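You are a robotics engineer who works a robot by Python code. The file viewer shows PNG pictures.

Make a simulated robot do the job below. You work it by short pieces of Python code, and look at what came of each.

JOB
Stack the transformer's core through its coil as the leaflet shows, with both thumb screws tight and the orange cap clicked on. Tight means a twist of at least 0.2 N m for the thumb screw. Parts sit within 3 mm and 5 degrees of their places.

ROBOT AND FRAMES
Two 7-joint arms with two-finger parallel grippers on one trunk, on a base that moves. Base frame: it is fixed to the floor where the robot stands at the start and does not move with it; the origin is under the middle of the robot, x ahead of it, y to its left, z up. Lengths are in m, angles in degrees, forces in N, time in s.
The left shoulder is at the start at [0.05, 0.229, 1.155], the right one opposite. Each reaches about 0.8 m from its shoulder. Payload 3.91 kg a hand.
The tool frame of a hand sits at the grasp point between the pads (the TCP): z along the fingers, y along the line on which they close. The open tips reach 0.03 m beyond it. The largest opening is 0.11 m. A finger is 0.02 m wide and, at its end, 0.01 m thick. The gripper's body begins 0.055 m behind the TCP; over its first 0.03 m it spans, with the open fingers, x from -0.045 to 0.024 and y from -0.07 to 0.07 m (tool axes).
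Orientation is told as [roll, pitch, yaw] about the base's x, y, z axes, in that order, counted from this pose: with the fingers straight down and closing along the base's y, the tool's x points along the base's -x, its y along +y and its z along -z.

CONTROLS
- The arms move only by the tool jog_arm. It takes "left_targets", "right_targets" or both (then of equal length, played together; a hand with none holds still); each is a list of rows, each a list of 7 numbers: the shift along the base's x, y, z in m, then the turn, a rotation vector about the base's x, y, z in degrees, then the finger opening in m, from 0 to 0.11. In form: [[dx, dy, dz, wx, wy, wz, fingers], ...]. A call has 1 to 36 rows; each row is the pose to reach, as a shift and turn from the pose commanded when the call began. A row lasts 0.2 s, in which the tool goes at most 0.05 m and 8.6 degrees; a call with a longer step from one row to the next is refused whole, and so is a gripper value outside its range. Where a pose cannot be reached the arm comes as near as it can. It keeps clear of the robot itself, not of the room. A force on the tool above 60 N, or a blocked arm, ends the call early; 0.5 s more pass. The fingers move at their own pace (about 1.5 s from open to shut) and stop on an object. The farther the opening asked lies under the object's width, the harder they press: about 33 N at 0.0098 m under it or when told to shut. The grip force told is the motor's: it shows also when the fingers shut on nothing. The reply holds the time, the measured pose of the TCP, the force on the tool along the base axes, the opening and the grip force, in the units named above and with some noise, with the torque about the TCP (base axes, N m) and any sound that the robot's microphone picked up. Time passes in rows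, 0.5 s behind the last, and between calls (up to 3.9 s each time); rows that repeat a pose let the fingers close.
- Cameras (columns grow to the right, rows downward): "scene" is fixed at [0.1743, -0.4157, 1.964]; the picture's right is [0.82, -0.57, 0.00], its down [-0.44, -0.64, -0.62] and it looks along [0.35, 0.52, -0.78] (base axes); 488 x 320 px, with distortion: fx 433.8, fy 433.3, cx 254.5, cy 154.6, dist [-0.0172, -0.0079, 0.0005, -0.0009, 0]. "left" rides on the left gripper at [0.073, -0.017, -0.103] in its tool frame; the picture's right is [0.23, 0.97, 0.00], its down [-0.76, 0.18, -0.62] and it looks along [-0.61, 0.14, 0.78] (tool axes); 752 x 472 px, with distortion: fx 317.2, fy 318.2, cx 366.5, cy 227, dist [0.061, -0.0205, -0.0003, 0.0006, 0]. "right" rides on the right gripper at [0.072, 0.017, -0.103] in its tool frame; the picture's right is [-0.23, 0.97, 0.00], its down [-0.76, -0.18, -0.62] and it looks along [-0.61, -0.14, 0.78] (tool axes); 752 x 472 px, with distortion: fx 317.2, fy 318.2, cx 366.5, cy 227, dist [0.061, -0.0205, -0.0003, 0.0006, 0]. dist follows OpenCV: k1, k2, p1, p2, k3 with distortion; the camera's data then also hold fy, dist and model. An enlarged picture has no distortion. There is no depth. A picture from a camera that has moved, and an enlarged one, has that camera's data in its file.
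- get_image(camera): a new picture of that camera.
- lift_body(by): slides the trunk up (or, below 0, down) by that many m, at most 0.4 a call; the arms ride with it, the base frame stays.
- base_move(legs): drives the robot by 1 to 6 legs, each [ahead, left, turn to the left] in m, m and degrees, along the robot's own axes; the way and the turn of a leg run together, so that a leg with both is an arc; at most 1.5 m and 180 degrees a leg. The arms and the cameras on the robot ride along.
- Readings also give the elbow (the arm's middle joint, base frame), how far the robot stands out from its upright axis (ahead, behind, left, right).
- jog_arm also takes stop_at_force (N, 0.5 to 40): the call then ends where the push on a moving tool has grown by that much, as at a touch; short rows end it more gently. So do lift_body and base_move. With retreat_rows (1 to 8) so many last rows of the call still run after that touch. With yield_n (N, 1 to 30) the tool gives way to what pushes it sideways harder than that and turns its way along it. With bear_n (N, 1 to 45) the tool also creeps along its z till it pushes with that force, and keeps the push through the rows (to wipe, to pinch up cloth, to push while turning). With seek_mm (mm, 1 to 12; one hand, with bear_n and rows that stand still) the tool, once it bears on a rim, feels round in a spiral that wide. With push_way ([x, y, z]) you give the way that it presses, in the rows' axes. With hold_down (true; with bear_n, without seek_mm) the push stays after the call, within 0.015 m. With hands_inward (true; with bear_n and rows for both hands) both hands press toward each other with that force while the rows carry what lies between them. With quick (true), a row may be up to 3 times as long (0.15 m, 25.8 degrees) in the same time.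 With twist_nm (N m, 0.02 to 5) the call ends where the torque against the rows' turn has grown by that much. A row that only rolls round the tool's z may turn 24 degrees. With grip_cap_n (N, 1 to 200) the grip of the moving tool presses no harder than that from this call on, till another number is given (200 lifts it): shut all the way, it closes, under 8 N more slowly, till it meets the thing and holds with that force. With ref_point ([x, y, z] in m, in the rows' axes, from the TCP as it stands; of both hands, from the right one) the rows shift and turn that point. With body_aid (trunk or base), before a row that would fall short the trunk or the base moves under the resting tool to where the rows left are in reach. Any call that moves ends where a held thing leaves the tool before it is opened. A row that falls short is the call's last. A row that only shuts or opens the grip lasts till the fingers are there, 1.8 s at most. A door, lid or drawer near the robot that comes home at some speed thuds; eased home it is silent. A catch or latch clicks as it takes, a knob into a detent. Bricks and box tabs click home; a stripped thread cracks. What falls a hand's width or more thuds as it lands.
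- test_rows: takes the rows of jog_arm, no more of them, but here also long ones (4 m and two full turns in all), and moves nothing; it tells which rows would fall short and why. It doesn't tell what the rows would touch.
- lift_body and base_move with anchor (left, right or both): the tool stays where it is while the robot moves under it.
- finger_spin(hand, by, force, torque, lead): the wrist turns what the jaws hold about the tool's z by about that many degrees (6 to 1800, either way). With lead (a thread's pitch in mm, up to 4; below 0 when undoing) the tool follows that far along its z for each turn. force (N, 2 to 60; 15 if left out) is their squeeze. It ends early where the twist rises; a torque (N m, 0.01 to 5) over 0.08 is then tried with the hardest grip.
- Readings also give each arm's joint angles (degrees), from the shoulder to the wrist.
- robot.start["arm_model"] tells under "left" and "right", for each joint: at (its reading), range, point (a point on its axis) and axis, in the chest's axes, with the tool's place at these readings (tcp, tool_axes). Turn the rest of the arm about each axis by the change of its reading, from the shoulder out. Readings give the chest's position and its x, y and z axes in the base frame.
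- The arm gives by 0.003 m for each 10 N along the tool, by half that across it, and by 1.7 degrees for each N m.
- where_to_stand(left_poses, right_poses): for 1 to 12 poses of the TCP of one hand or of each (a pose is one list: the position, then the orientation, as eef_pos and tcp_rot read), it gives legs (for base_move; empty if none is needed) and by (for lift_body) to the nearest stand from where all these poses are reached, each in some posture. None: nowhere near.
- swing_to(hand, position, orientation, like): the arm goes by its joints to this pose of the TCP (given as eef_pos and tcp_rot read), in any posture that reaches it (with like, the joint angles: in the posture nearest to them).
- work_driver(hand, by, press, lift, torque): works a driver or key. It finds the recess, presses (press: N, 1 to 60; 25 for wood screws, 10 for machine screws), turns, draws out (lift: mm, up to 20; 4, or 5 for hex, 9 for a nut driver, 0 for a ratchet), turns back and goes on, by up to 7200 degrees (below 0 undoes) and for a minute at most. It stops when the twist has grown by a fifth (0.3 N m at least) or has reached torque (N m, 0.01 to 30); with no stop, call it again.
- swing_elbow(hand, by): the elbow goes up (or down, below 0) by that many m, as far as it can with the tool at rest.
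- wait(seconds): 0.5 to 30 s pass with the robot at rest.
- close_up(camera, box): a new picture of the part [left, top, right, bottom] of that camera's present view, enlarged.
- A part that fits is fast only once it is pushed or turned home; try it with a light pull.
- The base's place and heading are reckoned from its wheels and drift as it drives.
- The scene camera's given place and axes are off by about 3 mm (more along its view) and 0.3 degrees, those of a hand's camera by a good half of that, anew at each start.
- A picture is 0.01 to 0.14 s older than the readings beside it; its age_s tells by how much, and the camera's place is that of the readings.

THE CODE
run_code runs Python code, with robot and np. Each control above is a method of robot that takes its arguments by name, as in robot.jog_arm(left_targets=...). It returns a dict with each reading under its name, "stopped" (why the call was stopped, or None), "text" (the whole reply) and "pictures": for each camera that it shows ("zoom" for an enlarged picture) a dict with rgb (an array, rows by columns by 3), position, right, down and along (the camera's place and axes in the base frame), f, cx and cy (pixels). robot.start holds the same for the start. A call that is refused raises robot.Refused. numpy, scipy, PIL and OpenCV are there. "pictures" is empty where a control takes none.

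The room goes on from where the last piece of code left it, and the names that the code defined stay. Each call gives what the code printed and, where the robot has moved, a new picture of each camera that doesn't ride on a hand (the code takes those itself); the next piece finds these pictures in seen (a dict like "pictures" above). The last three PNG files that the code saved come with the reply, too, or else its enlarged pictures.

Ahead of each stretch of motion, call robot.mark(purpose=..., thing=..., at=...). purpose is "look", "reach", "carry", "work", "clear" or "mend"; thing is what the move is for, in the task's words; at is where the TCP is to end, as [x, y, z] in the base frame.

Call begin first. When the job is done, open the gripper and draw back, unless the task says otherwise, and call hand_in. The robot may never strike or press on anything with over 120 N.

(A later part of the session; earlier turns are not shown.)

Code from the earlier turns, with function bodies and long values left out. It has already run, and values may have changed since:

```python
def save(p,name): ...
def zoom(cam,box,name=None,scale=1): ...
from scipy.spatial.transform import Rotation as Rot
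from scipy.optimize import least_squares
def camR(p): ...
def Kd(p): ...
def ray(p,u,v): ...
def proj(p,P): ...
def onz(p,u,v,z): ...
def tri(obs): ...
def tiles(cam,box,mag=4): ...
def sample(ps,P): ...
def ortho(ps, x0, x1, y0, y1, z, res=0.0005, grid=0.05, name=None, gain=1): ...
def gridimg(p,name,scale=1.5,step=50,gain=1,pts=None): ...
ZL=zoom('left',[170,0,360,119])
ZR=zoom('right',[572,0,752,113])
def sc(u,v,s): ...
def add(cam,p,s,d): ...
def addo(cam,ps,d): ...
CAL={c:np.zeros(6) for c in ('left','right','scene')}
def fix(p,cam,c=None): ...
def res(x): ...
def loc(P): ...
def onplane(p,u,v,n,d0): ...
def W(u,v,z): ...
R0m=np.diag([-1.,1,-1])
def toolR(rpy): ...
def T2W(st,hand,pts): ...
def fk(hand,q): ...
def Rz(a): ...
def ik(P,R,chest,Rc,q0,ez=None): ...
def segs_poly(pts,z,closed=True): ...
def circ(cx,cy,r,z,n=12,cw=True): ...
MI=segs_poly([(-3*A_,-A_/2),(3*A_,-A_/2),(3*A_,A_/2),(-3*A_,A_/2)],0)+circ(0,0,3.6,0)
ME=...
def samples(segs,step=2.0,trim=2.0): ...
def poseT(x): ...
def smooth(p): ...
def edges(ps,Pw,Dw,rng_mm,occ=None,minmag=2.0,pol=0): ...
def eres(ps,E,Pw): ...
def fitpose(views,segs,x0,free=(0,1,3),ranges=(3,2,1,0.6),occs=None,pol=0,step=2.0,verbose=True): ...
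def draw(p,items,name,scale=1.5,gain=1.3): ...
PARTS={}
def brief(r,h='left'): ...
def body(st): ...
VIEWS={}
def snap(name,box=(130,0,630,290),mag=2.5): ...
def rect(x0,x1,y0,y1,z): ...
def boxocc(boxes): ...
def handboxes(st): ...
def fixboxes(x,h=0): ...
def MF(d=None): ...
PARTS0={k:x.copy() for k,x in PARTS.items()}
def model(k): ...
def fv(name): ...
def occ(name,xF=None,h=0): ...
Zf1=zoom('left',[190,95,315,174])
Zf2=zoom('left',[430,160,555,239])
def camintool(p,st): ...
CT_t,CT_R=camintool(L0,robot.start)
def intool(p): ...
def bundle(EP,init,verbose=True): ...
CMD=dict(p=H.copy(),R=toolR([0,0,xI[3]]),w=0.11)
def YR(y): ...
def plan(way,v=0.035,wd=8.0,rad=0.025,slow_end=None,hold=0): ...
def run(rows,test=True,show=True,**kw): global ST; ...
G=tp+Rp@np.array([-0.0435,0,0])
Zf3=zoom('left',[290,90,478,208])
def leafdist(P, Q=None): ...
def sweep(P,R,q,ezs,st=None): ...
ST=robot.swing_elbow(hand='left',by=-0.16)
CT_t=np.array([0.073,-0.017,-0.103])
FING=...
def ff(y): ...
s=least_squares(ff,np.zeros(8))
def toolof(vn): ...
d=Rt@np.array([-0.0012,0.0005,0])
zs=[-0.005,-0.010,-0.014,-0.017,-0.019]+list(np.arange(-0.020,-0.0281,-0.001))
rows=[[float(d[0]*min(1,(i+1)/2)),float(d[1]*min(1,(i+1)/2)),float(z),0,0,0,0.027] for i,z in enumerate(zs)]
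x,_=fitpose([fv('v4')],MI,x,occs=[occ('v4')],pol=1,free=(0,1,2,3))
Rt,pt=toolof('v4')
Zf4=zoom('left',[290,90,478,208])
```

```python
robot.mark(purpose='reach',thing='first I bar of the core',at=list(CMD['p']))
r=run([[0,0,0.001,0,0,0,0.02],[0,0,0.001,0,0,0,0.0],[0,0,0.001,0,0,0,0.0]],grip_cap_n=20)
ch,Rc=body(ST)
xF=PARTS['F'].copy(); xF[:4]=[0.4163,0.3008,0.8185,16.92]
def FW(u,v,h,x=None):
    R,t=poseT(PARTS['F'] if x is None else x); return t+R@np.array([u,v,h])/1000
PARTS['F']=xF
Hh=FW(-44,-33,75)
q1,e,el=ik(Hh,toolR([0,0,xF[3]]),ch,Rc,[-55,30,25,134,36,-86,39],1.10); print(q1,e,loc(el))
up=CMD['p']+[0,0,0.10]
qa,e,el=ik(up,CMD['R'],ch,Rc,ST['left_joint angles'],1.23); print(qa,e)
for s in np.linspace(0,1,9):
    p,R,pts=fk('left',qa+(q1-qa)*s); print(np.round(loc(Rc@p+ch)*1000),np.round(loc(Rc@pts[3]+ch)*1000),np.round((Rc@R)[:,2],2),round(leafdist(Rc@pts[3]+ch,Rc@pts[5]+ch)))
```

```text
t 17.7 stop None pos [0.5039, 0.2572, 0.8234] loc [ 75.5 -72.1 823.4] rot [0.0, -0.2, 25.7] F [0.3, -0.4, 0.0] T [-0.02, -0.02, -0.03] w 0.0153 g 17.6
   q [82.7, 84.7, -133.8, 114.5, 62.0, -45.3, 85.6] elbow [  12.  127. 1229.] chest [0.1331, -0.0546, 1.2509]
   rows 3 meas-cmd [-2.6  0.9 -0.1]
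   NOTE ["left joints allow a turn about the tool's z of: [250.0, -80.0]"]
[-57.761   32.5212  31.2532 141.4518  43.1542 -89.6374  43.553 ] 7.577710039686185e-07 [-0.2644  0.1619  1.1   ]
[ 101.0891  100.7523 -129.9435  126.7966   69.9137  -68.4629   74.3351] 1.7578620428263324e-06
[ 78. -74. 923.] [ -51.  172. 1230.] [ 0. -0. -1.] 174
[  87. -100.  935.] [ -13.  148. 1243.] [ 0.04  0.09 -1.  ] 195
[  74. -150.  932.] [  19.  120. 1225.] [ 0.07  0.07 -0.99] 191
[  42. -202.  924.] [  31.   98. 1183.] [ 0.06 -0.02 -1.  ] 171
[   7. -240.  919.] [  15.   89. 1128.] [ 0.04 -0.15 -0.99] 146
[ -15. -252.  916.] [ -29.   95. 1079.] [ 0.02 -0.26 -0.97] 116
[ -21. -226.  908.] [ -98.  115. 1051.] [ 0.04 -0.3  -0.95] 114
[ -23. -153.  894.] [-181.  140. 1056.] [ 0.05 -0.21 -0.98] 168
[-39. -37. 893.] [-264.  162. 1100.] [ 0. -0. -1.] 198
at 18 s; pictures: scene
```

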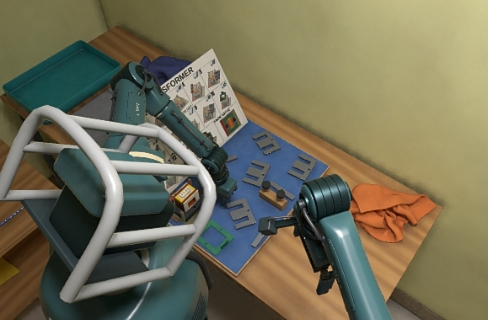

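```python
v=snap('v5',(130,0,630,290))
x,_=fitpose([fv('v5')],MI,x,occs=[occ('v5')],pol=1,free=(0,1,2,3)); Rt,pt=toolof('v5'); print(x,'tool',pt,'in tool',Rt.T@(x[:3]-pt)*1000)
for vn in ('v3','v4','v5'):
    y,_=fitpose([fv(vn)],ME,[0.5588,0.177,0.8014,76.4],occs=[occ(vn)],pol=1,free=(0,1,2,3),ranges=(2,1,0.6)); Rt,pt=toolof(vn); print(vn,y,'tool-E4',(pt-y[:3])*1000)
Zf5=zoom('left',[290,60,530,260]); draw(fix(Zf5,'left'),[(MI,x,(255,0,255))],'a.png',1.8,gain=2)
```

```text
fit n 21 of 116 med 0.04 inl 0.90
[ 0.5449  0.2753  0.8024 25.5428  0.      0.    ] tool [0.505  0.2566 0.8243] in tool [-43.9844  -0.3372  21.9437]
  fit n 142 of 244 med 0.07 inl 0.89
v3 [ 0.5588  0.177   0.8014 76.4499  0.      0.    ] tool-E4 [-53.3766  78.38    45.2814]
  fit n 107 of 244 med 0.07 inl 0.96
v4 [ 0.5594  0.1756  0.8016 76.4148  0.      0.    ] tool-E4 [-53.1382  79.6915  21.5625]
  fit n 118 of 244 med 0.06 inl 0.95
v5 [ 0.5586  0.1764  0.8015 76.2784  0.      0.    ] tool-E4 [-53.6103  80.2274  22.7292]
at 18 s; pictures: a.png
```

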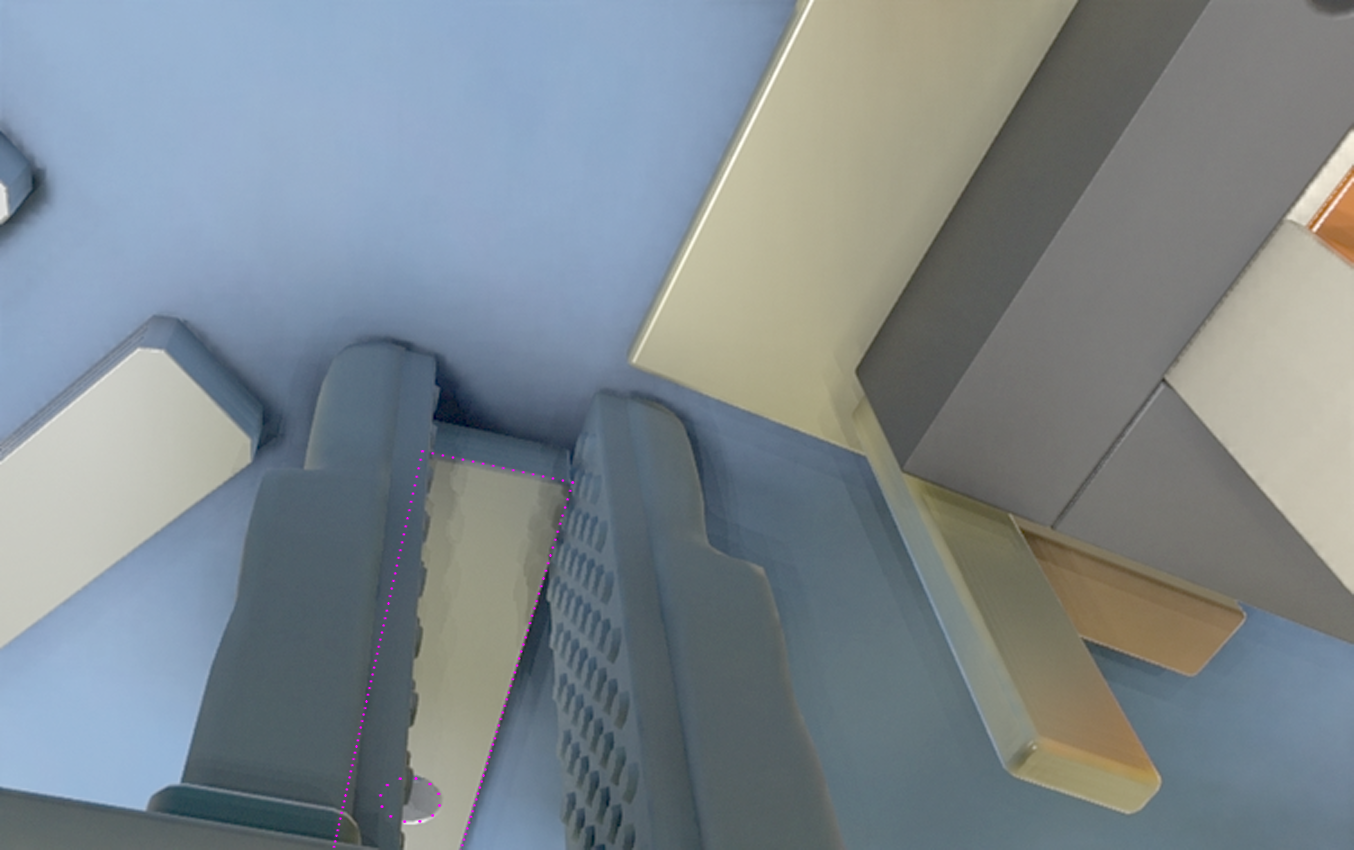

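```python
CMD['p']=np.array([0.5050,0.2567,0.8238])
yF=PARTS['F'][3]
way=[(CMD['p']+[0,0,0.05],25.55,0.0),(FW(-47,-66,78),yF,0.0),(FW(-46,-36,74),yF,0.0)]
rows=plan(way,v=[0.02,0.025,0.012],rad=[0.03,0.015])
robot.mark(purpose='carry',thing='first I bar to the right side of the coil (step 2)',at=list(FW(-44,-31.5,31)))
r=run(rows)
v=snap('v6',(130,0,630,290))
Za=zoom('left',[250,40,600,260]); draw(fix(Za,'left'),[(MF(),PARTS['F'],(255,0,255))],'a.png',2,gain=1.6)
```

```text
t 20.4 stop None pos [0.3819, 0.2537, 0.8927] loc [-41.9 -38.9 892.7] rot [-0.1, 0.0, 17.2] F [0.0, -0.5, -0.7] T [0.0, 0.06, -0.01] w 0.0153 g 18.3
   q [70.0, 108.9, -125.0, 141.6, 46.1, -54.0, 80.7] elbow [ -92.  190. 1272.] chest [0.1313, -0.054, 1.2504]
   rows 11 meas-cmd [-0.9  0.7  0.2]
   NOTE ["left joints allow a turn about the tool's z of: [270.0, -110.0]"]
at 20 s; pictures: scene, a.png
```

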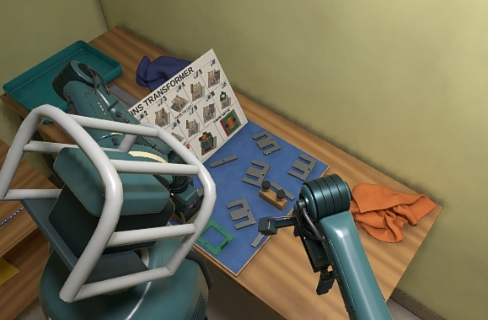

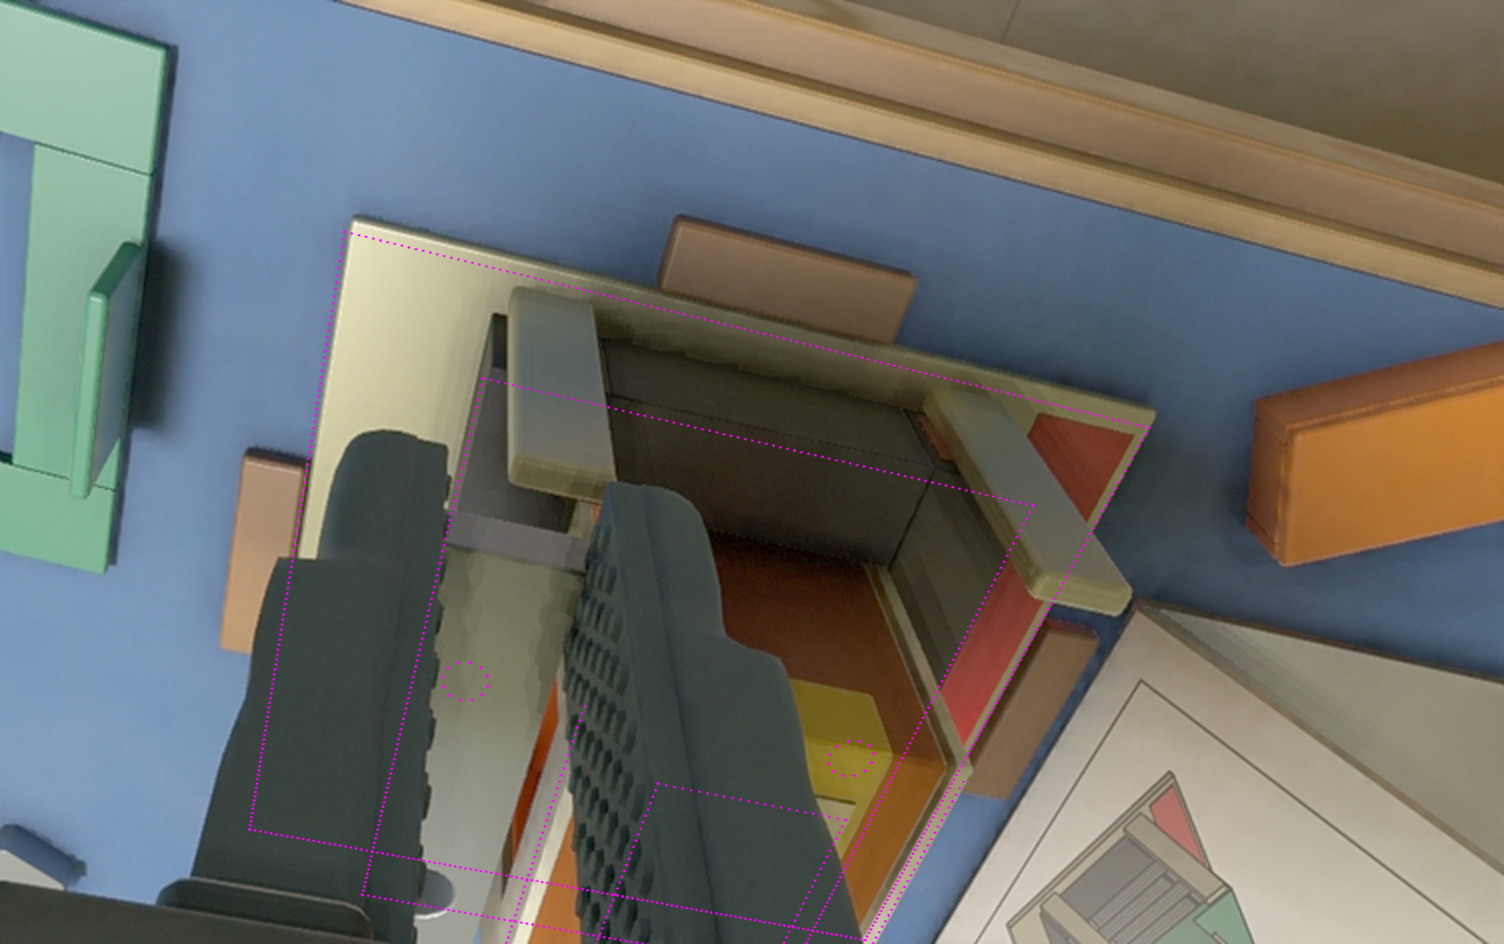

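```python
def handboxes(st,T=None):
    T=T or (toolR(st['left_tcp_rot']),np.array(st['left_eef_pos'])); w=st['left_gripper_width']*500
    b=[(T,(-50,-75,-120),(25,75,-54))]
    for s in (-1,1):
        for (z0,z1,th,xx) in ((10,30.7,11.5,10.7),(-60,12,18,11),(-60,-35,21,14)):
            y0,y1=sorted((s*(w+0.1),s*(w+th))); b.append((T,(-xx,y0,z0),(xx,y1,z1)))
    return b
def occ(name,h=0,extra=[]): return boxocc(handboxes(VIEWS[name]['st'],toolof(name))+fixboxes(PARTS['F'],h)+extra)
FD=dict(wu=22.7,wv=11.8,wh=47.9,fu=31.3,fv=23.1,fh=47.8,hr=3.5,a=15.75,bu=55,bv=61.3,bh=-20.5,kh=-20.,pu0=48.4,pu1=51.7,pv0=26.2,pv1=37.3,ph=35.7,wi=16.25,wt=33.)
def MF(d=None):
    d=d or FD; a=d['a']
    m=rect(-d['wu'],d['wu'],-d['wv'],d['wv'],d['wh'])
    for s in (-1,1):
        y=s*d['fv']
        m+=[((-d['fu'],y,d['fh']),(d['fu'],y,d['fh']))]
        m+=circ(0,s*2*a,d['hr'],0)
        m+=segs_poly([(-d['wi'],y),(d['wi'],y)],d['wt'],False)
        for t in (-1,1):
            m+=[((t*d['fu'],y,2),(t*d['fu'],y,d['fh'])),((t*d['wi'],y,2),(t*d['wi'],y,d['wt']))]
            m+=[((t*3*a,s*2.5*a,0),(t*3*a,s*2.5*a,d['kh']))]
    m+=rect(-3*a,3*a,-2.5*a,2.5*a,0)+rect(-3*a,3*a,-2.5*a,2.5*a,d['kh'])
    m+=rect(-d['bu'],d['bu'],-d['bv'],d['bv'],d['bh'])
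    return m
def MP(d=None):
    d=d or FD; m=[]
    for s in (-1,1):
        for t in (-1,1):
            u0,u1=sorted((t*d['pu0'],t*d['pu1'])); v0,v1=sorted((s*d['pv0'],s*d['pv1'])); m+=rect(u0,u1,v0,v1,d['ph'])
    return m
def fixboxes(x,h=0):
    T=poseT(x); b=[(T,(-30.7,-22.6,-20),(30.7,22.6,47.4)),(T,(-20,-9,47),(20,9,54)),(T,(-46.9,-39.0,-21),(46.9,39.0,h-0.3))]
    for su in (-1,1):
        for sv in (-1,1):
            u0,u1=sorted((su*47.9,su*52.2)); v0,v1=sorted((sv*25.6,sv*37.9)); b.append((T,(u0,v0,-20),(u1,v1,36.2)))
    return b
def heldbox(vn,lo,hi): return [(toolof(vn),lo,hi)]
xs={}
for vn in ('v2','v3','v4','v5','v6'):
    ex=heldbox(vn,(-92,-9,21),(5,9,31)) if vn=='v6' else []
    y,Es=fitpose([fv(vn)],MF(),[0.4163,0.3008,0.818,16.95],occs=[occ(vn,0,ex)],free=(0,1,2,3),ranges=(2.5,1.5,0.8,0.5)); xs[vn]=y; print(vn,y)
Za=zoom('left',[290,70,540,227]); draw(fix(Za,'left'),[(MF(),xs['v6'],(255,0,255)),(MP(),xs['v6'],(0,255,255))],'a.png',2,gain=2)
draw(fix(VIEWS['v3']['ts'][1],'left'),[(MF(),xs['v3'],(255,0,255)),(MP(),xs['v3'],(0,255,255))],'b.png',2,gain=1.8)
```

```text
fit n 129 of 916 med 0.06 inl 0.91
v2 [ 0.4176  0.3027  0.8151 16.8784  0.      0.    ]
  fit n 119 of 916 med 0.03 inl 0.85
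v3 [ 0.4172  0.3025  0.8171 17.0243  0.      0.    ]
  fit n 192 of 916 med 0.12 inl 0.86
v4 [ 0.4176  0.3016  0.8169 16.8427  0.      0.    ]
  fit n 158 of 916 med 0.12 inl 0.96
v5 [ 0.417   0.3028  0.8167 16.8466  0.      0.    ]
  fit n 206 of 916 med 0.13 inl 0.78
v6 [ 0.4147  0.3016  0.816  17.2854  0.      0.    ]
at 20 s; pictures: a.png, b.png
```

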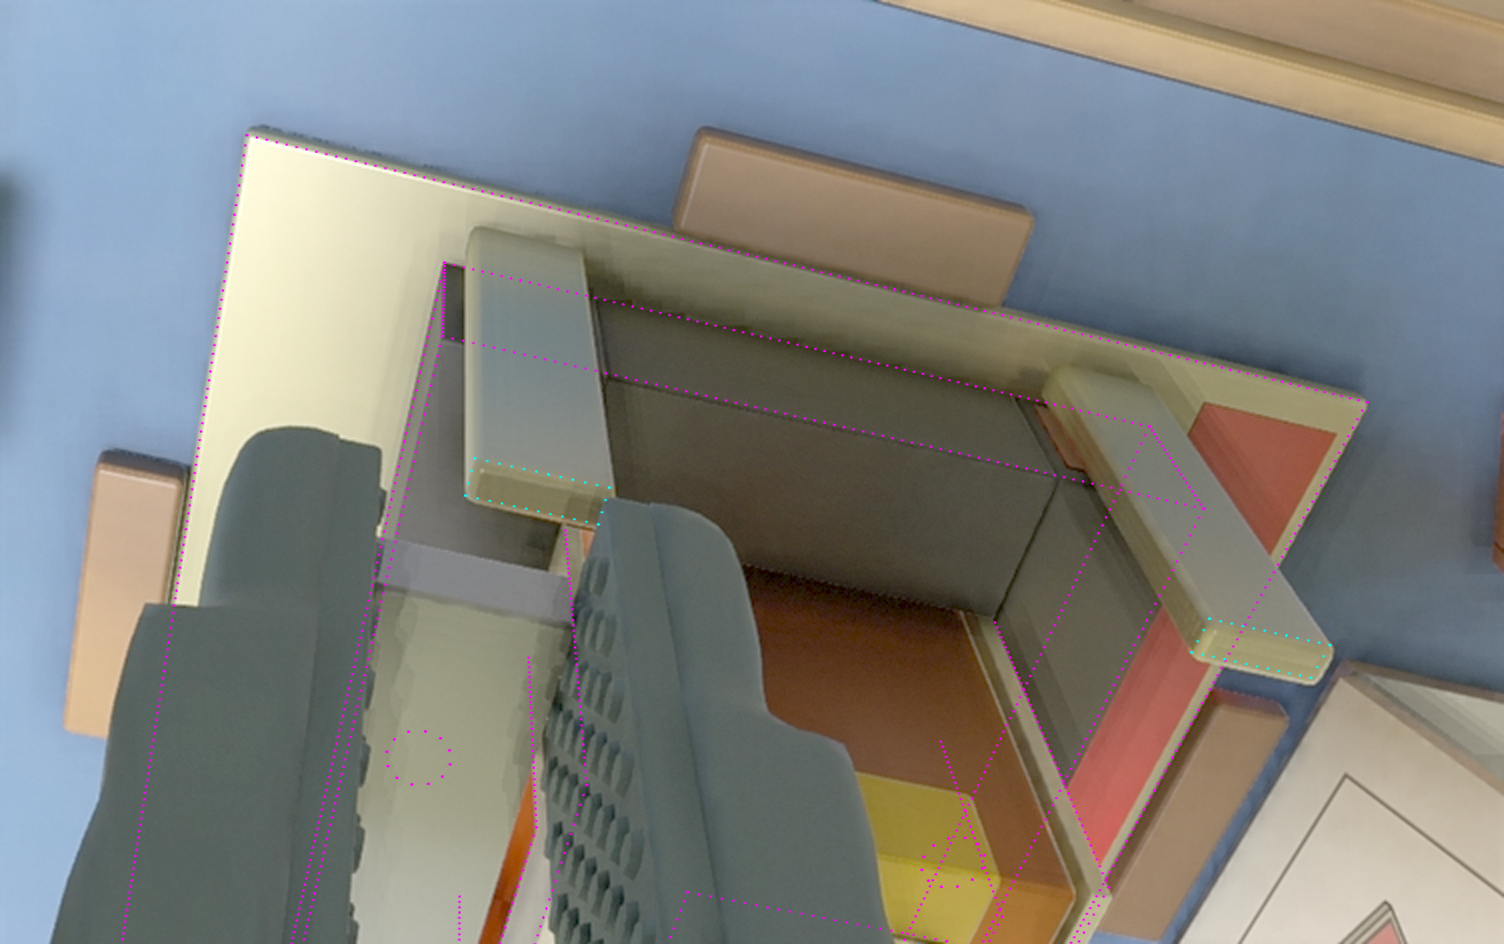

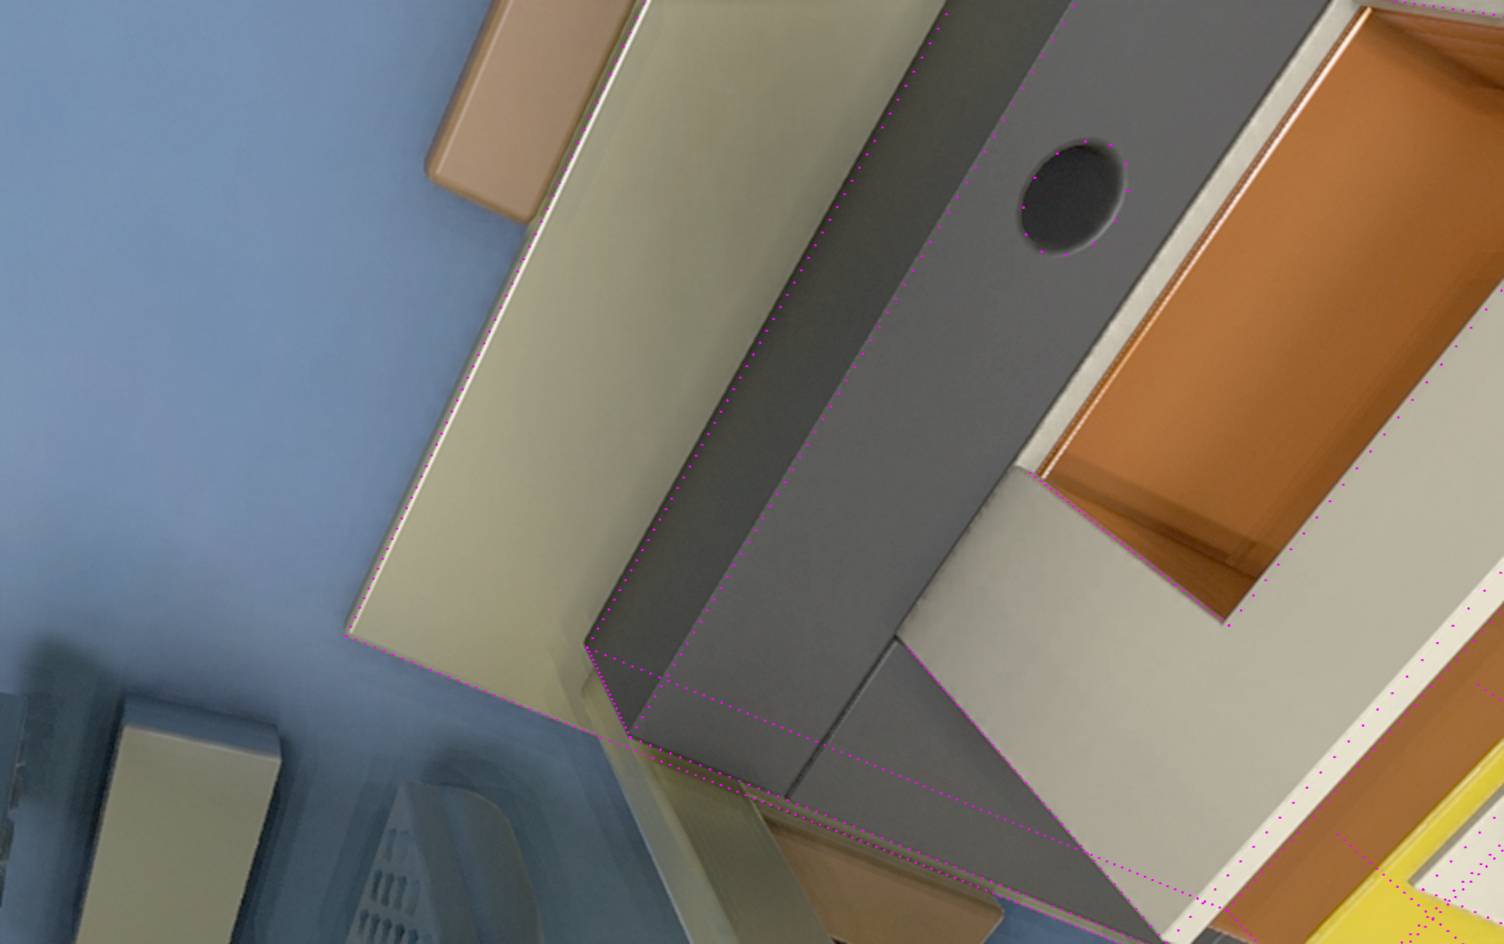

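```python
def ptsmodel(fn,d0,d,step=2.0):
    out=[]
    for (a0,a1),(b0,b1) in zip(fn(d0),fn(d)):
        a0,a1,b0,b1=map(lambda q:np.array(q,float),(a0,a1,b0,b1)); L=np.linalg.norm(a1-a0)
        ts=np.linspace(2,L-2,max(2,int((L-4)/step)+1))/L if L>5 else np.array([.5]); out.append(b0+ts[:,None]*(b1-b0))
    return np.concatenate(out)/1000
def shape(vs,fdk,it=3):
    global FD
    X={vn:np.array(x0) for vn,(ps,oc,x0) in vs.items()}
    for rg in (1.2,0.7,0.5)[:it]:
        d0=dict(FD); P,D=samples(MF(d0),2.0); Es={}
        for vn,(ps,oc,_) in vs.items():
            R,t=poseT(X[vn]); Es[vn]=edges(ps,P@R.T+t,D@R.T,rg*(1.5 if vn[0] in 'SLR' else 1),oc,minmag=1.2)
        s6=np.array([1e-3]*3+[1]*3)
        def f(y):
            d={**d0,**{k:d0[k]+y[i] for i,k in enumerate(fdk)}}; Pm=ptsmodel(MF,d0,d); r=[y[:len(fdk)]*0.05]
            for j,(vn,(ps,oc,_)) in enumerate(vs.items()):
                x=X[vn]+y[len(fdk)+6*j:][:6]*s6; R,t=poseT(x); r.append(eres(ps,Es[vn],Pm@R.T+t)*(0.6 if vn[0] in 'SLR' else 1)); r.append(x[4:]*4)
            return np.concatenate(r)
        s=least_squares(f,np.zeros(len(fdk)+6*len(vs)),loss='cauchy',f_scale=rg/4)
        FD={**d0,**{k:float(d0[k]+s.x[i]) for i,k in enumerate(fdk)}}
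        for j,vn in enumerate(vs): X[vn]=X[vn]+s.x[len(fdk)+6*j:][:6]*s6
        print(rg,'med',np.median(np.abs(s.fun)),{k:round(FD[k],2) for k in fdk})
    return X
vs={vn:(fv(vn),occ(vn,0,heldbox(vn,(-92,-9,21),(5,9,31)) if vn=='v6' else []),xs[vn]) for vn in ('v2','v3','v4','v6')}
for vn,ps in (('L0',[fix(ZL,'left')]),('R0',[fix(ZR,'right')]),('S1',[fix(p,'scene') for p in VIEWS['S1']['ts']])):
    oc=boxocc(fixboxes(PARTS0['F']))
    y,_=fitpose([ps],MF(),PARTS0['F'],occs=[oc],free=(0,1,2,3) if vn!='S1' else (0,1,3),ranges=(5,4,3,2,1,0.7)); print(vn,y)
    if vn!='S1': vs[vn]=(ps,boxocc(fixboxes(y)),y)
X=shape(vs,['wu','wv','wh','fu','fv','fh','hr','bu','bv','bh','kh','wi','wt'])
for vn in X: print(vn,X[vn])
draw(fix(VIEWS['v3']['ts'][1],'left'),[(MF(),X['v3'],(255,0,255)),(MP(),X['v3'],(0,255,255))],'b.png',2,gain=1.8)
draw(fix(ZR,'right'),[(MF(),X['R0'],(255,0,255)),(MP(),X['R0'],(0,255,255))],'c.png',2,gain=1.8)
```

```text
fit n 236 of 916 med 0.10 inl 0.78
L0 [ 0.4135  0.3026  0.8167 17.6985  0.      0.    ]
  fit n 123 of 916 med 0.09 inl 0.83
R0 [ 0.4126  0.3083  0.8157 17.5402  0.      0.    ]
  fit n 329 of 916 med 0.42 inl 0.39
S1 [ 0.4096  0.3071  0.8198 18.5307  0.      0.    ]
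1.2 med 0.06537673937589109 {'wu': 22.77, 'wv': 11.79, 'wh': 47.11, 'fu': 31.34, 'fv': 22.46, 'fh': 45.53, 'hr': 3.3, 'bu': 54.94, 'bv': 60.81, 'bh': -20.68, 'kh': -20.4, 'wi': 16.35, 'wt': 31.3}
0.7 med 0.05822984374644058 {'wu': 22.71, 'wv': 11.9, 'wh': 47.18, 'fu': 31.31, 'fv': 22.52, 'fh': 45.7, 'hr': 3.4, 'bu': 54.97, 'bv': 60.84, 'bh': -20.72, 'kh': -20.37, 'wi': 16.34, 'wt': 31.36}
0.5 med 0.054708970940551244 {'wu': 22.77, 'wv': 11.93, 'wh': 47.31, 'fu': 31.32, 'fv': 22.56, 'fh': 45.86, 'hr': 3.41, 'bu': 54.99, 'bv': 60.83, 'bh': -20.73, 'kh': -20.32, 'wi': 16.36, 'wt': 31.51}
v2 [ 0.4175  0.3019  0.8169 16.9126 -0.0172  0.018 ]
v3 [ 0.4173  0.3022  0.817  16.977  -0.1594  0.0056]
v4 [ 0.4176  0.3013  0.8172 16.872  -0.0095 -0.1466]
v6 [ 0.4142  0.3012  0.8178 17.2679 -0.2509 -0.0006]
L0 [ 0.4125  0.3033  0.8198 17.4369 -0.2328  0.5673]
R0 [ 0.4096  0.3037  0.8228 17.8718 -0.3807  0.5323]
at 20 s; pictures: b.png, c.png
```

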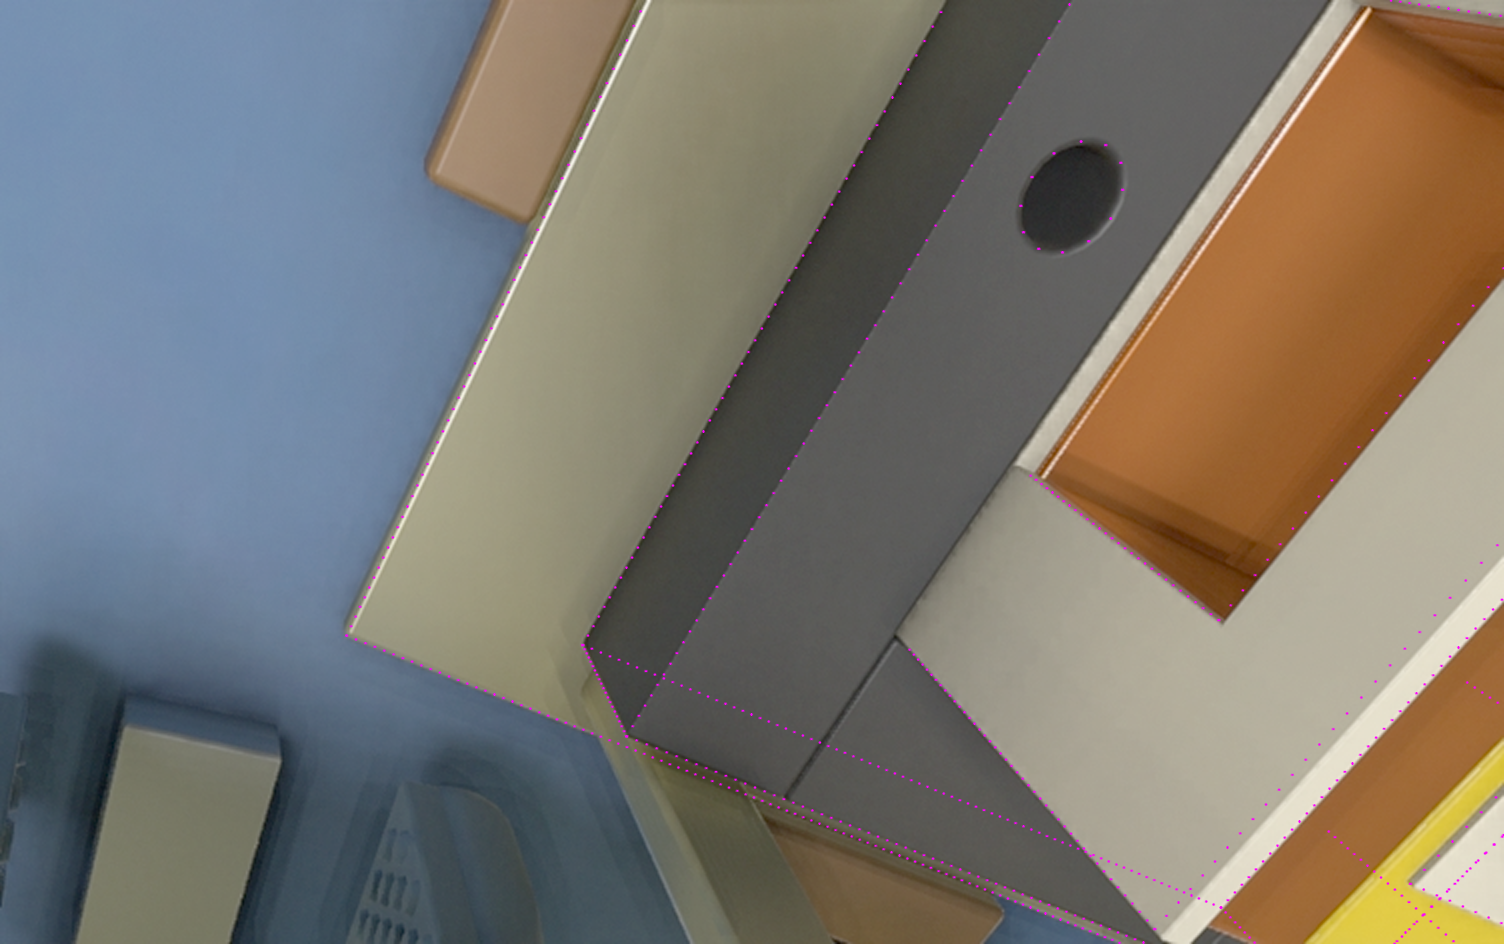

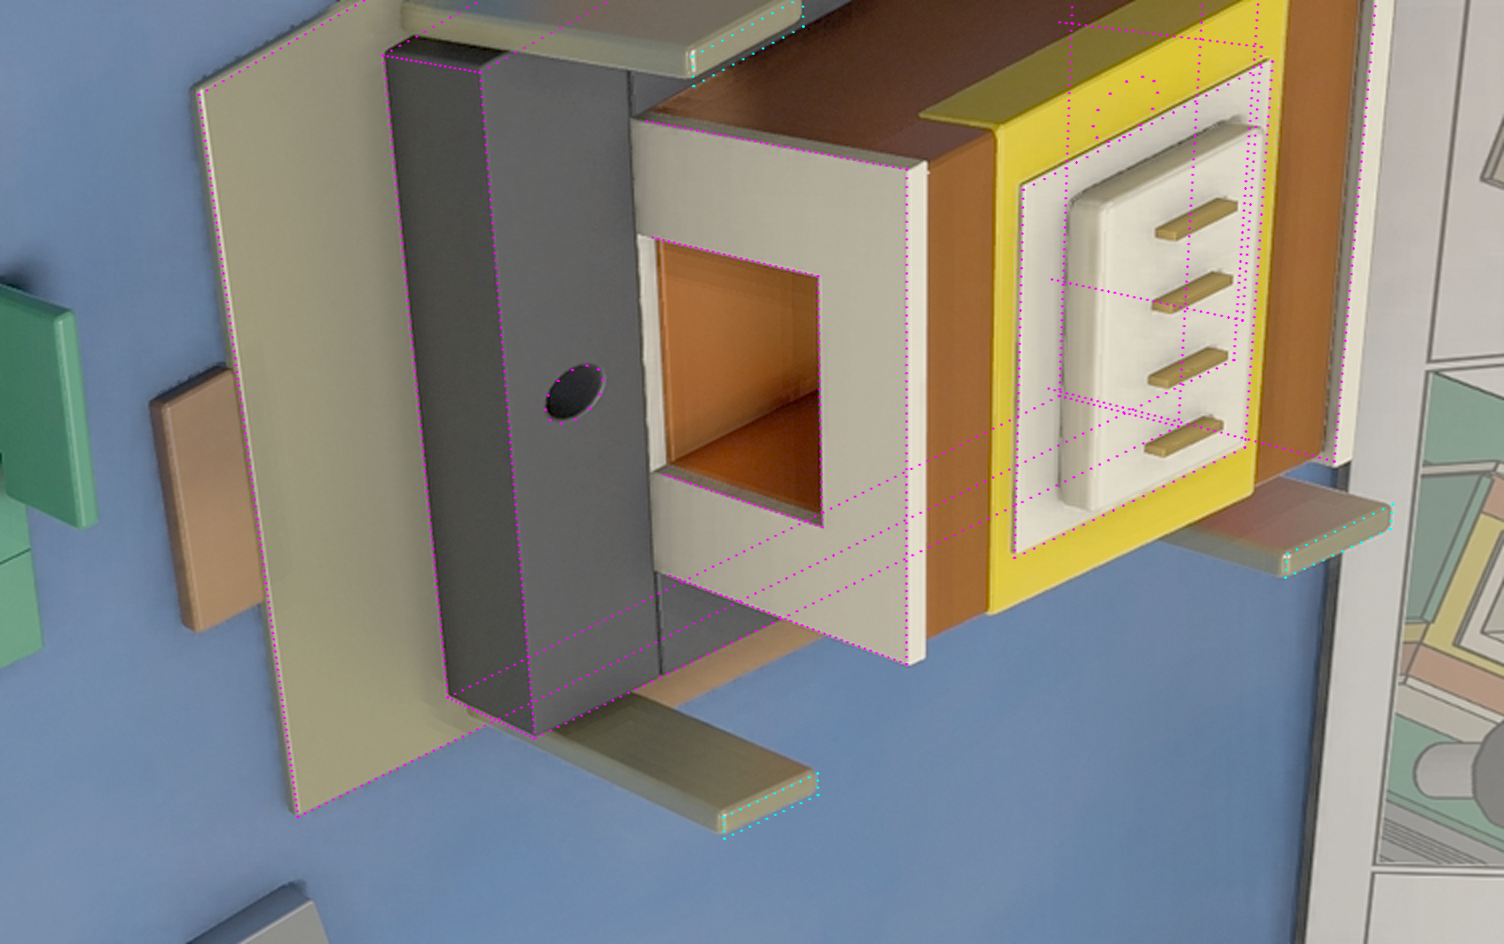

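```python
Zv6=Za
def virt(vn,box,W_=1400):
    """a virtual enlarged picture from stored tiles"""
    v=VIEWS[vn]; p=v['full']; k=W_/(box[2]-box[0]); H_=int((box[3]-box[1])*k)
    q={a:p[a] for a in ('position','right','down','along')}; q.update(f=p['f']*k,cx=(p['cx']-box[0])*k,cy=(p['cy']-box[1])*k)
    uu,vv=np.meshgrid(np.arange(W_),np.arange(H_)); d=np.stack([(uu-q['cx'])/q['f'],(vv-q['cy'])/q['f'],np.ones(uu.shape)],-1)@camR(p).T
    q['rgb']=sample(v['ts'],d*0.2+p['position']); return q
Zv2=virt('v2',(370,0,700,200)); gridimg(Zv2,'a.png',1,gain=1.3)
```

```text
at 20 s; pictures: a.png
```

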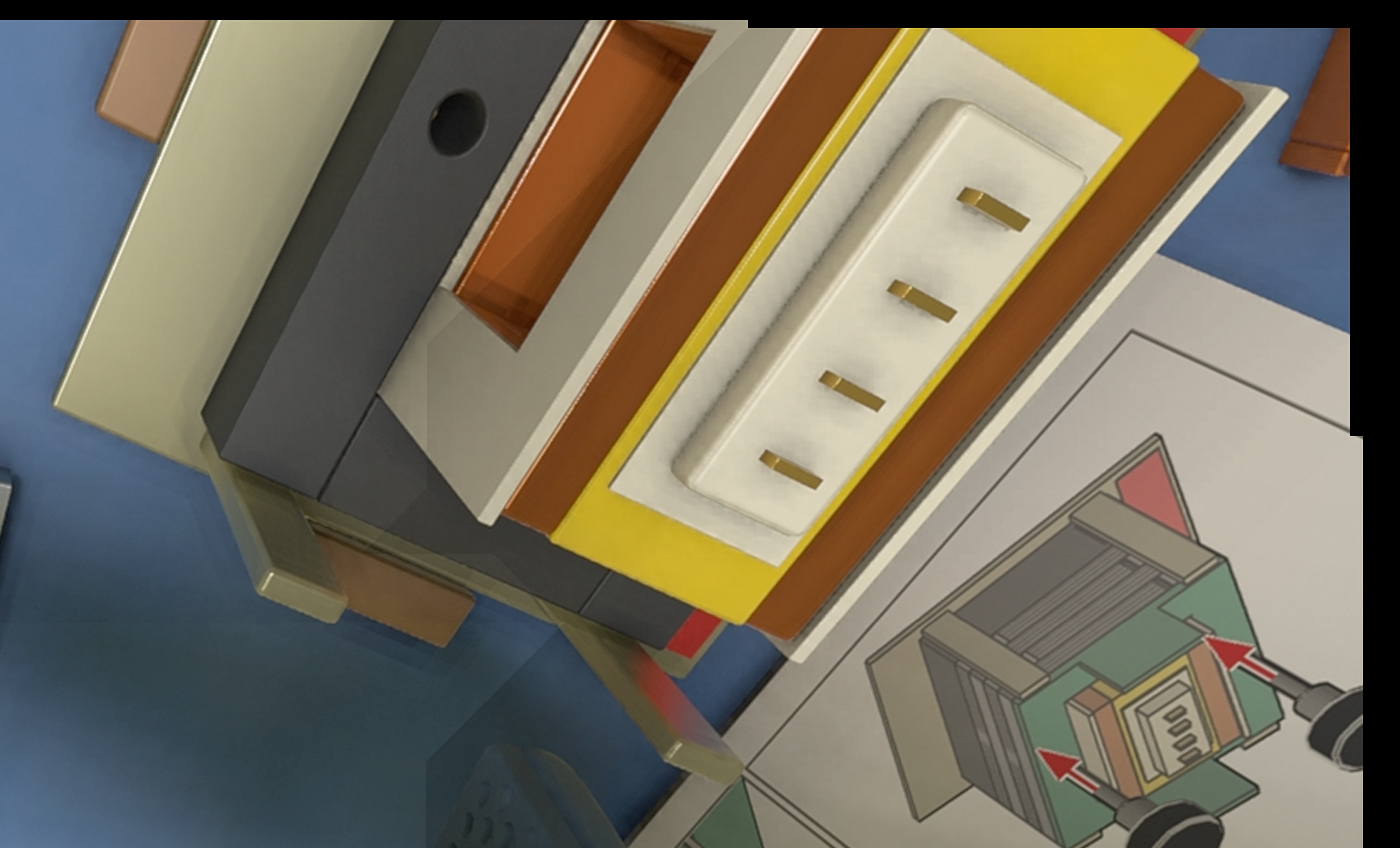

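```python
FD0=dict(wu=22.7,wv=11.8,wh=47.9,fu=31.3,fv=23.1,fh=47.8,hr=3.45,a=15.75,bu=55,bv=61.3,bh=-20.3,kh=-20.,pu0=48.4,pu1=51.7,pv0=26.2,pv1=37.3,ph=35.7,wi=16.25,wt=33.,pu=50.05,pv=31.7)
def corner(n,d):
    k,su,sv=n; a=d['a']
    return np.array({'b':(su*d['bu'],sv*d['bv'],d['bh']),'kb':(su*3*a,sv*2.5*a,d['kh']),'kt':(su*3*a,sv*2.5*a,0),'s':(su*3*a,sv*1.5*a,0),'sb':(su*3*a,sv*1.5*a,d['kh']),'fb':(su*d['fu'],sv*d['fv'],0),'ft':(su*d['fu'],sv*d['fv'],d['fh']),
      'wb':(su*d['wi'],sv*d['fv'],0),'wt':(su*d['wi'],sv*d['fv'],d['wt']),'h':(0,sv*2*a,0),'w':(su*d['wu'],sv*d['wv'],d['wh']),'p':(su*d['pu'],sv*d['pv'],d['ph'])}[k])/1000
CO={
'v2':(fix(Zv2,'left'),1,xs['v2'],{('b',1,-1):(54,405),('kb',1,-1):(201,413),('kt',1,-1):(220,458),('s',1,-1):(319,499),('s',1,1):(581,614),('kt',1,1):(664,650),('fb',1,-1):(379,394),('ft',1,-1):(478,521),('ft',1,1):(801,663),('ft',-1,1):(1287,93),('wb',1,-1):(441,287),('wt',1,-1):(517,351),('h',0,-1):(457,122),('w',1,-1):(609,487),('w',1,1):(778,567),('w',-1,1):(1122,137),('p',1,-1):(302,598),('p',1,1):(704,762)}),
'v3':(fix(VIEWS['v3']['ts'][1],'left'),2,xs['v3'],{('b',1,-1):(347,634),('kb',1,-1):(584,643),('kt',1,-1):(630,738),('s',1,-1):(789,797),('fb',1,-1):(899,637),('wb',1,-1):(1017,466),('wt',1,-1):(1224,623),('ft',1,-1):(1163,938),('h',0,-1):(1072,197)}),
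'v6':(fix(Zv6,'left'),2,xs['v6'],{('b',-1,-1):(246,134),('b',-1,1):(1367,404),('kb',-1,-1):(444,262),('kt',-1,-1):(444,339),('s',-1,1):(1058,481),('sb',-1,1):(1014,397),('fb',-1,1):(995,620),('ft',-1,1):(1110,893),('p',-1,-1):(541,494),('p',-1,1):(1262,652)}),
'L0':(fix(ZL,'left'),2,PARTS0['F'],{('p',-1,-1):(302,57),('p',1,-1):(562,891),('p',1,1):(996,856),('ft',-1,1):(763,216),('ft',1,1):(888,751),('ft',-1,-1):(391,250),('ft',1,-1):(556,778),('b',1,-1):(498,812),('b',1,1):(1243,754),('w',-1,-1):(505,320),('w',-1,1):(693,305),('w',1,1):(789,693),('w',1,-1):(616,706),('kt',1,-1):(577,793),('kt',1,1):(1078,755),('kt',-1,1):(943,9),('h',0,1):(964,416),('wt',-1,1):(827,342),('wt',1,1):(887,599),('s',1,1):(974,763),('s',1,-1):(677,787),('s',-1,-1):(471,51),('s',-1,1):(822,29)}),
'R0':(fix(ZR,'right'),2,PARTS0['F'],{('p',1,-1):(770,803),('p',1,1):(1336,540),('ft',-1,-1):(908,168),('ft',1,-1):(910,664),('ft',1,1):(1350,464),('b',-1,-1):(197,92),('b',1,-1):(297,813),('w',-1,-1):(1023,184),('w',-1,1):(1270,60),('w',1,-1):(1016,552),('kt',1,-1):(534,734),('kt',-1,-1):(482,65),('kb',-1,-1):(386,52),('kb',1,-1):(449,693),('h',0,-1):(575,391),('wt',-1,-1):(819,277),('wt',1,-1):(822,526),('wb',-1,-1):(638,236),('wb',1,-1):(651,471),('fb',-1,-1):(632,119),('fb',1,-1):(656,572),('s',1,-1):(662,672)})}
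fdk=['wu','wv','wh','fu','fv','fh','bu','bv','bh','kh','wi','wt','pu','pv','ph']; s6=np.array([1e-3]*3+[1]*3)
def f(y,show=False):
    d={**FD0,**{k:FD0[k]+y[i] for i,k in enumerate(fdk)}}; r=[y[:len(fdk)]*0.05]
    for j,(vn,(p,s_,x0,ob)) in enumerate(CO.items()):
        x=np.array(x0)+y[len(fdk)+6*j:][:6]*s6; R,t=poseT(x); Pw=np.array([corner(n,d) for n in ob])@R.T+t
        e=(proj(p,Pw)-np.array([sc(*uv,s_) for uv in ob.values()]))/p['f']*((Pw-p['position'])@p['along'])[:,None]*1000
        r.append(e.ravel()); r.append(x[4:]*1.0)
        if show: print(vn,x,'rms %.2f max %.2f'%(np.sqrt((e**2).mean()),np.abs(e).max()),list(ob)[np.abs(e).max(1).argmax()])
    if show: print({k:round(float(d[k]),2) for k in fdk}); return d
    return np.concatenate(r)
s=least_squares(f,np.zeros(len(fdk)+6*len(CO)),loss='soft_l1',f_scale=0.15); FD=f(s.x,True)
```

```text
v2 [ 0.4173  0.3024  0.8158 17.2025  0.0521  0.0799] rms 0.15 max 0.43 ('s', 1, -1)
v3 [ 0.4171  0.3025  0.8167 17.2922 -0.0255  0.0323] rms 0.14 max 0.45 ('s', 1, -1)
v6 [ 0.4148  0.3015  0.8168 17.1112 -0.0428  0.0273] rms 0.11 max 0.30 ('fb', -1, 1)
L0 [ 0.4129  0.303   0.818  17.4266 -0.1129  0.1083] rms 0.29 max 1.06 ('s', -1, 1)
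R0 [ 0.4102  0.3056  0.8205 17.6157  0.0402 -0.0201] rms 0.20 max 0.69 ('ft', 1, 1)
{'wu': 22.74, 'wv': 11.8, 'wh': 47.74, 'fu': 31.25, 'fv': 23.15, 'fh': 47.61, 'bu': 55.02, 'bv': 61.33, 'bh': -21.12, 'kh': -20.82, 'wi': 16.22, 'wt': 32.74, 'pu': 50.26, 'pv': 31.66, 'ph': 35.48}
at 20 s; pictures: none, as the robot has not moved
```

```python
def hview(vn):
    """the view's tiles in the hand's frame: x away from the camera, y left, z up, origin at the TCP"""
    out=[]
    for p in VIEWS[vn]['ts']:
        smooth(p); q=dict(p); q['position']=R0m@CT_t; q['right'],q['down'],q['along']=(R0m@CT_R).T; out.append(fix(q,'left'))
    return out
def hpic(p):
    q=dict(p); q.pop('fixed',None); q['position']=R0m@CT_t; q['right'],q['down'],q['along']=(R0m@CT_R).T; return fix(q,'left')
def fit6(ps,segs,x0,sig,oc=None,ranges=(2,1,0.6),pol=0,step=1.5,minmag=1.5,verbose=True):
    P,D=samples(segs,step); x0=np.array(list(x0)+[0]*(6-len(x0)),float); x=x0.copy(); sig=np.array(sig,float)
    for rg in ranges:
        R,t=poseT(x); E=edges(ps,P@R.T+t,D@R.T,rg,oc(x) if oc else None,pol=pol,minmag=minmag)
        def f(y):
            R,t=poseT(x0+y*s6); return np.concatenate([eres(ps,E,P@R.T+t),y/sig*0.3])
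        s=least_squares(f,(x-x0)/s6,loss='cauchy',f_scale=max(0.12,rg/4)); x=x0+s.x*s6
    r=s.fun[:-6]
    if verbose: print('  fit n',len(r),'med %.2f'%np.median(np.abs(r)),'inl %.2f'%(np.abs(r)<0.25).mean())
    return x
def hb(vn): return handboxes(VIEWS[vn]['st'],(R0m,np.zeros(3)))
def toH(vn,x):
    Rt,pt=toolof(vn); Rh=Rt@R0m; R,t=poseT(x); return unT(Rh.T@R,Rh.T@(t-pt))
def unT(R,t):
    e=Rot.from_matrix(R).as_euler('xyz',degrees=True); return np.array([*t,e[2],e[0],e[1]])
def rel(xa,xb): # pose of b in a's frame
    Ra,ta=poseT(xa); Rb,tb=poseT(xb); return unT(Ra.T@Rb,Ra.T@(tb-ta))
def mm(x): return np.round(np.r_[np.array(x[:3])*1000,x[3:]],2)
def MF2(h=0):
    d=FD; m=MF()
    for s in (-1,1): m+=[((-d['fu'],s*(d['fv']-1.5),d['fh']),(d['fu'],s*(d['fv']-1.5),d['fh']))] if False else []
    return m
ps=hview('v6')
xb=fit6(ps,MI,[0.044,0,-0.022,0],[3,0.5,1.0,1,0.5,3],oc=lambda x:boxocc(hb('v6')),pol=1); print('bar in hand',mm(xb))
xf=fit6(ps,MF(),toH('v6',[0.4148,0.3015,0.8168,17.11]),[5,5,5,2,0.3,0.3],oc=lambda x:boxocc(hb('v6')+fixboxes(x)+[(poseT(xb),(-48,-9,-9),(48,9,1))]),ranges=(0.8,0.5)); print('fix in hand',mm(xf))
print('bar in fixture',mm(rel(xf,xb)),'tcp in fixture',mm(rel(xf,np.zeros(6))))
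Za=hpic(zoom('left',[300,110,480,262])); draw(Za,[(MF(),xf,(255,0,255)),(MI,xb,(0,255,255))],'a.png',2,gain=2)
```

```text
fit n 42 med 0.05 inl 0.81
bar in hand [ 43.88  -0.26 -22.55   0.34   0.01   2.22]
  fit n 335 med 0.09 inl 0.75
fix in hand [ 45.83  36.72 -75.79   0.11  -0.11   0.53]
bar in fixture [ -2.51 -37.08  53.15   0.24   0.12   1.68] tcp in fixture [-46.6  -36.78  75.29  -0.11   0.11  -0.53]
at 20 s; pictures: a.png
```

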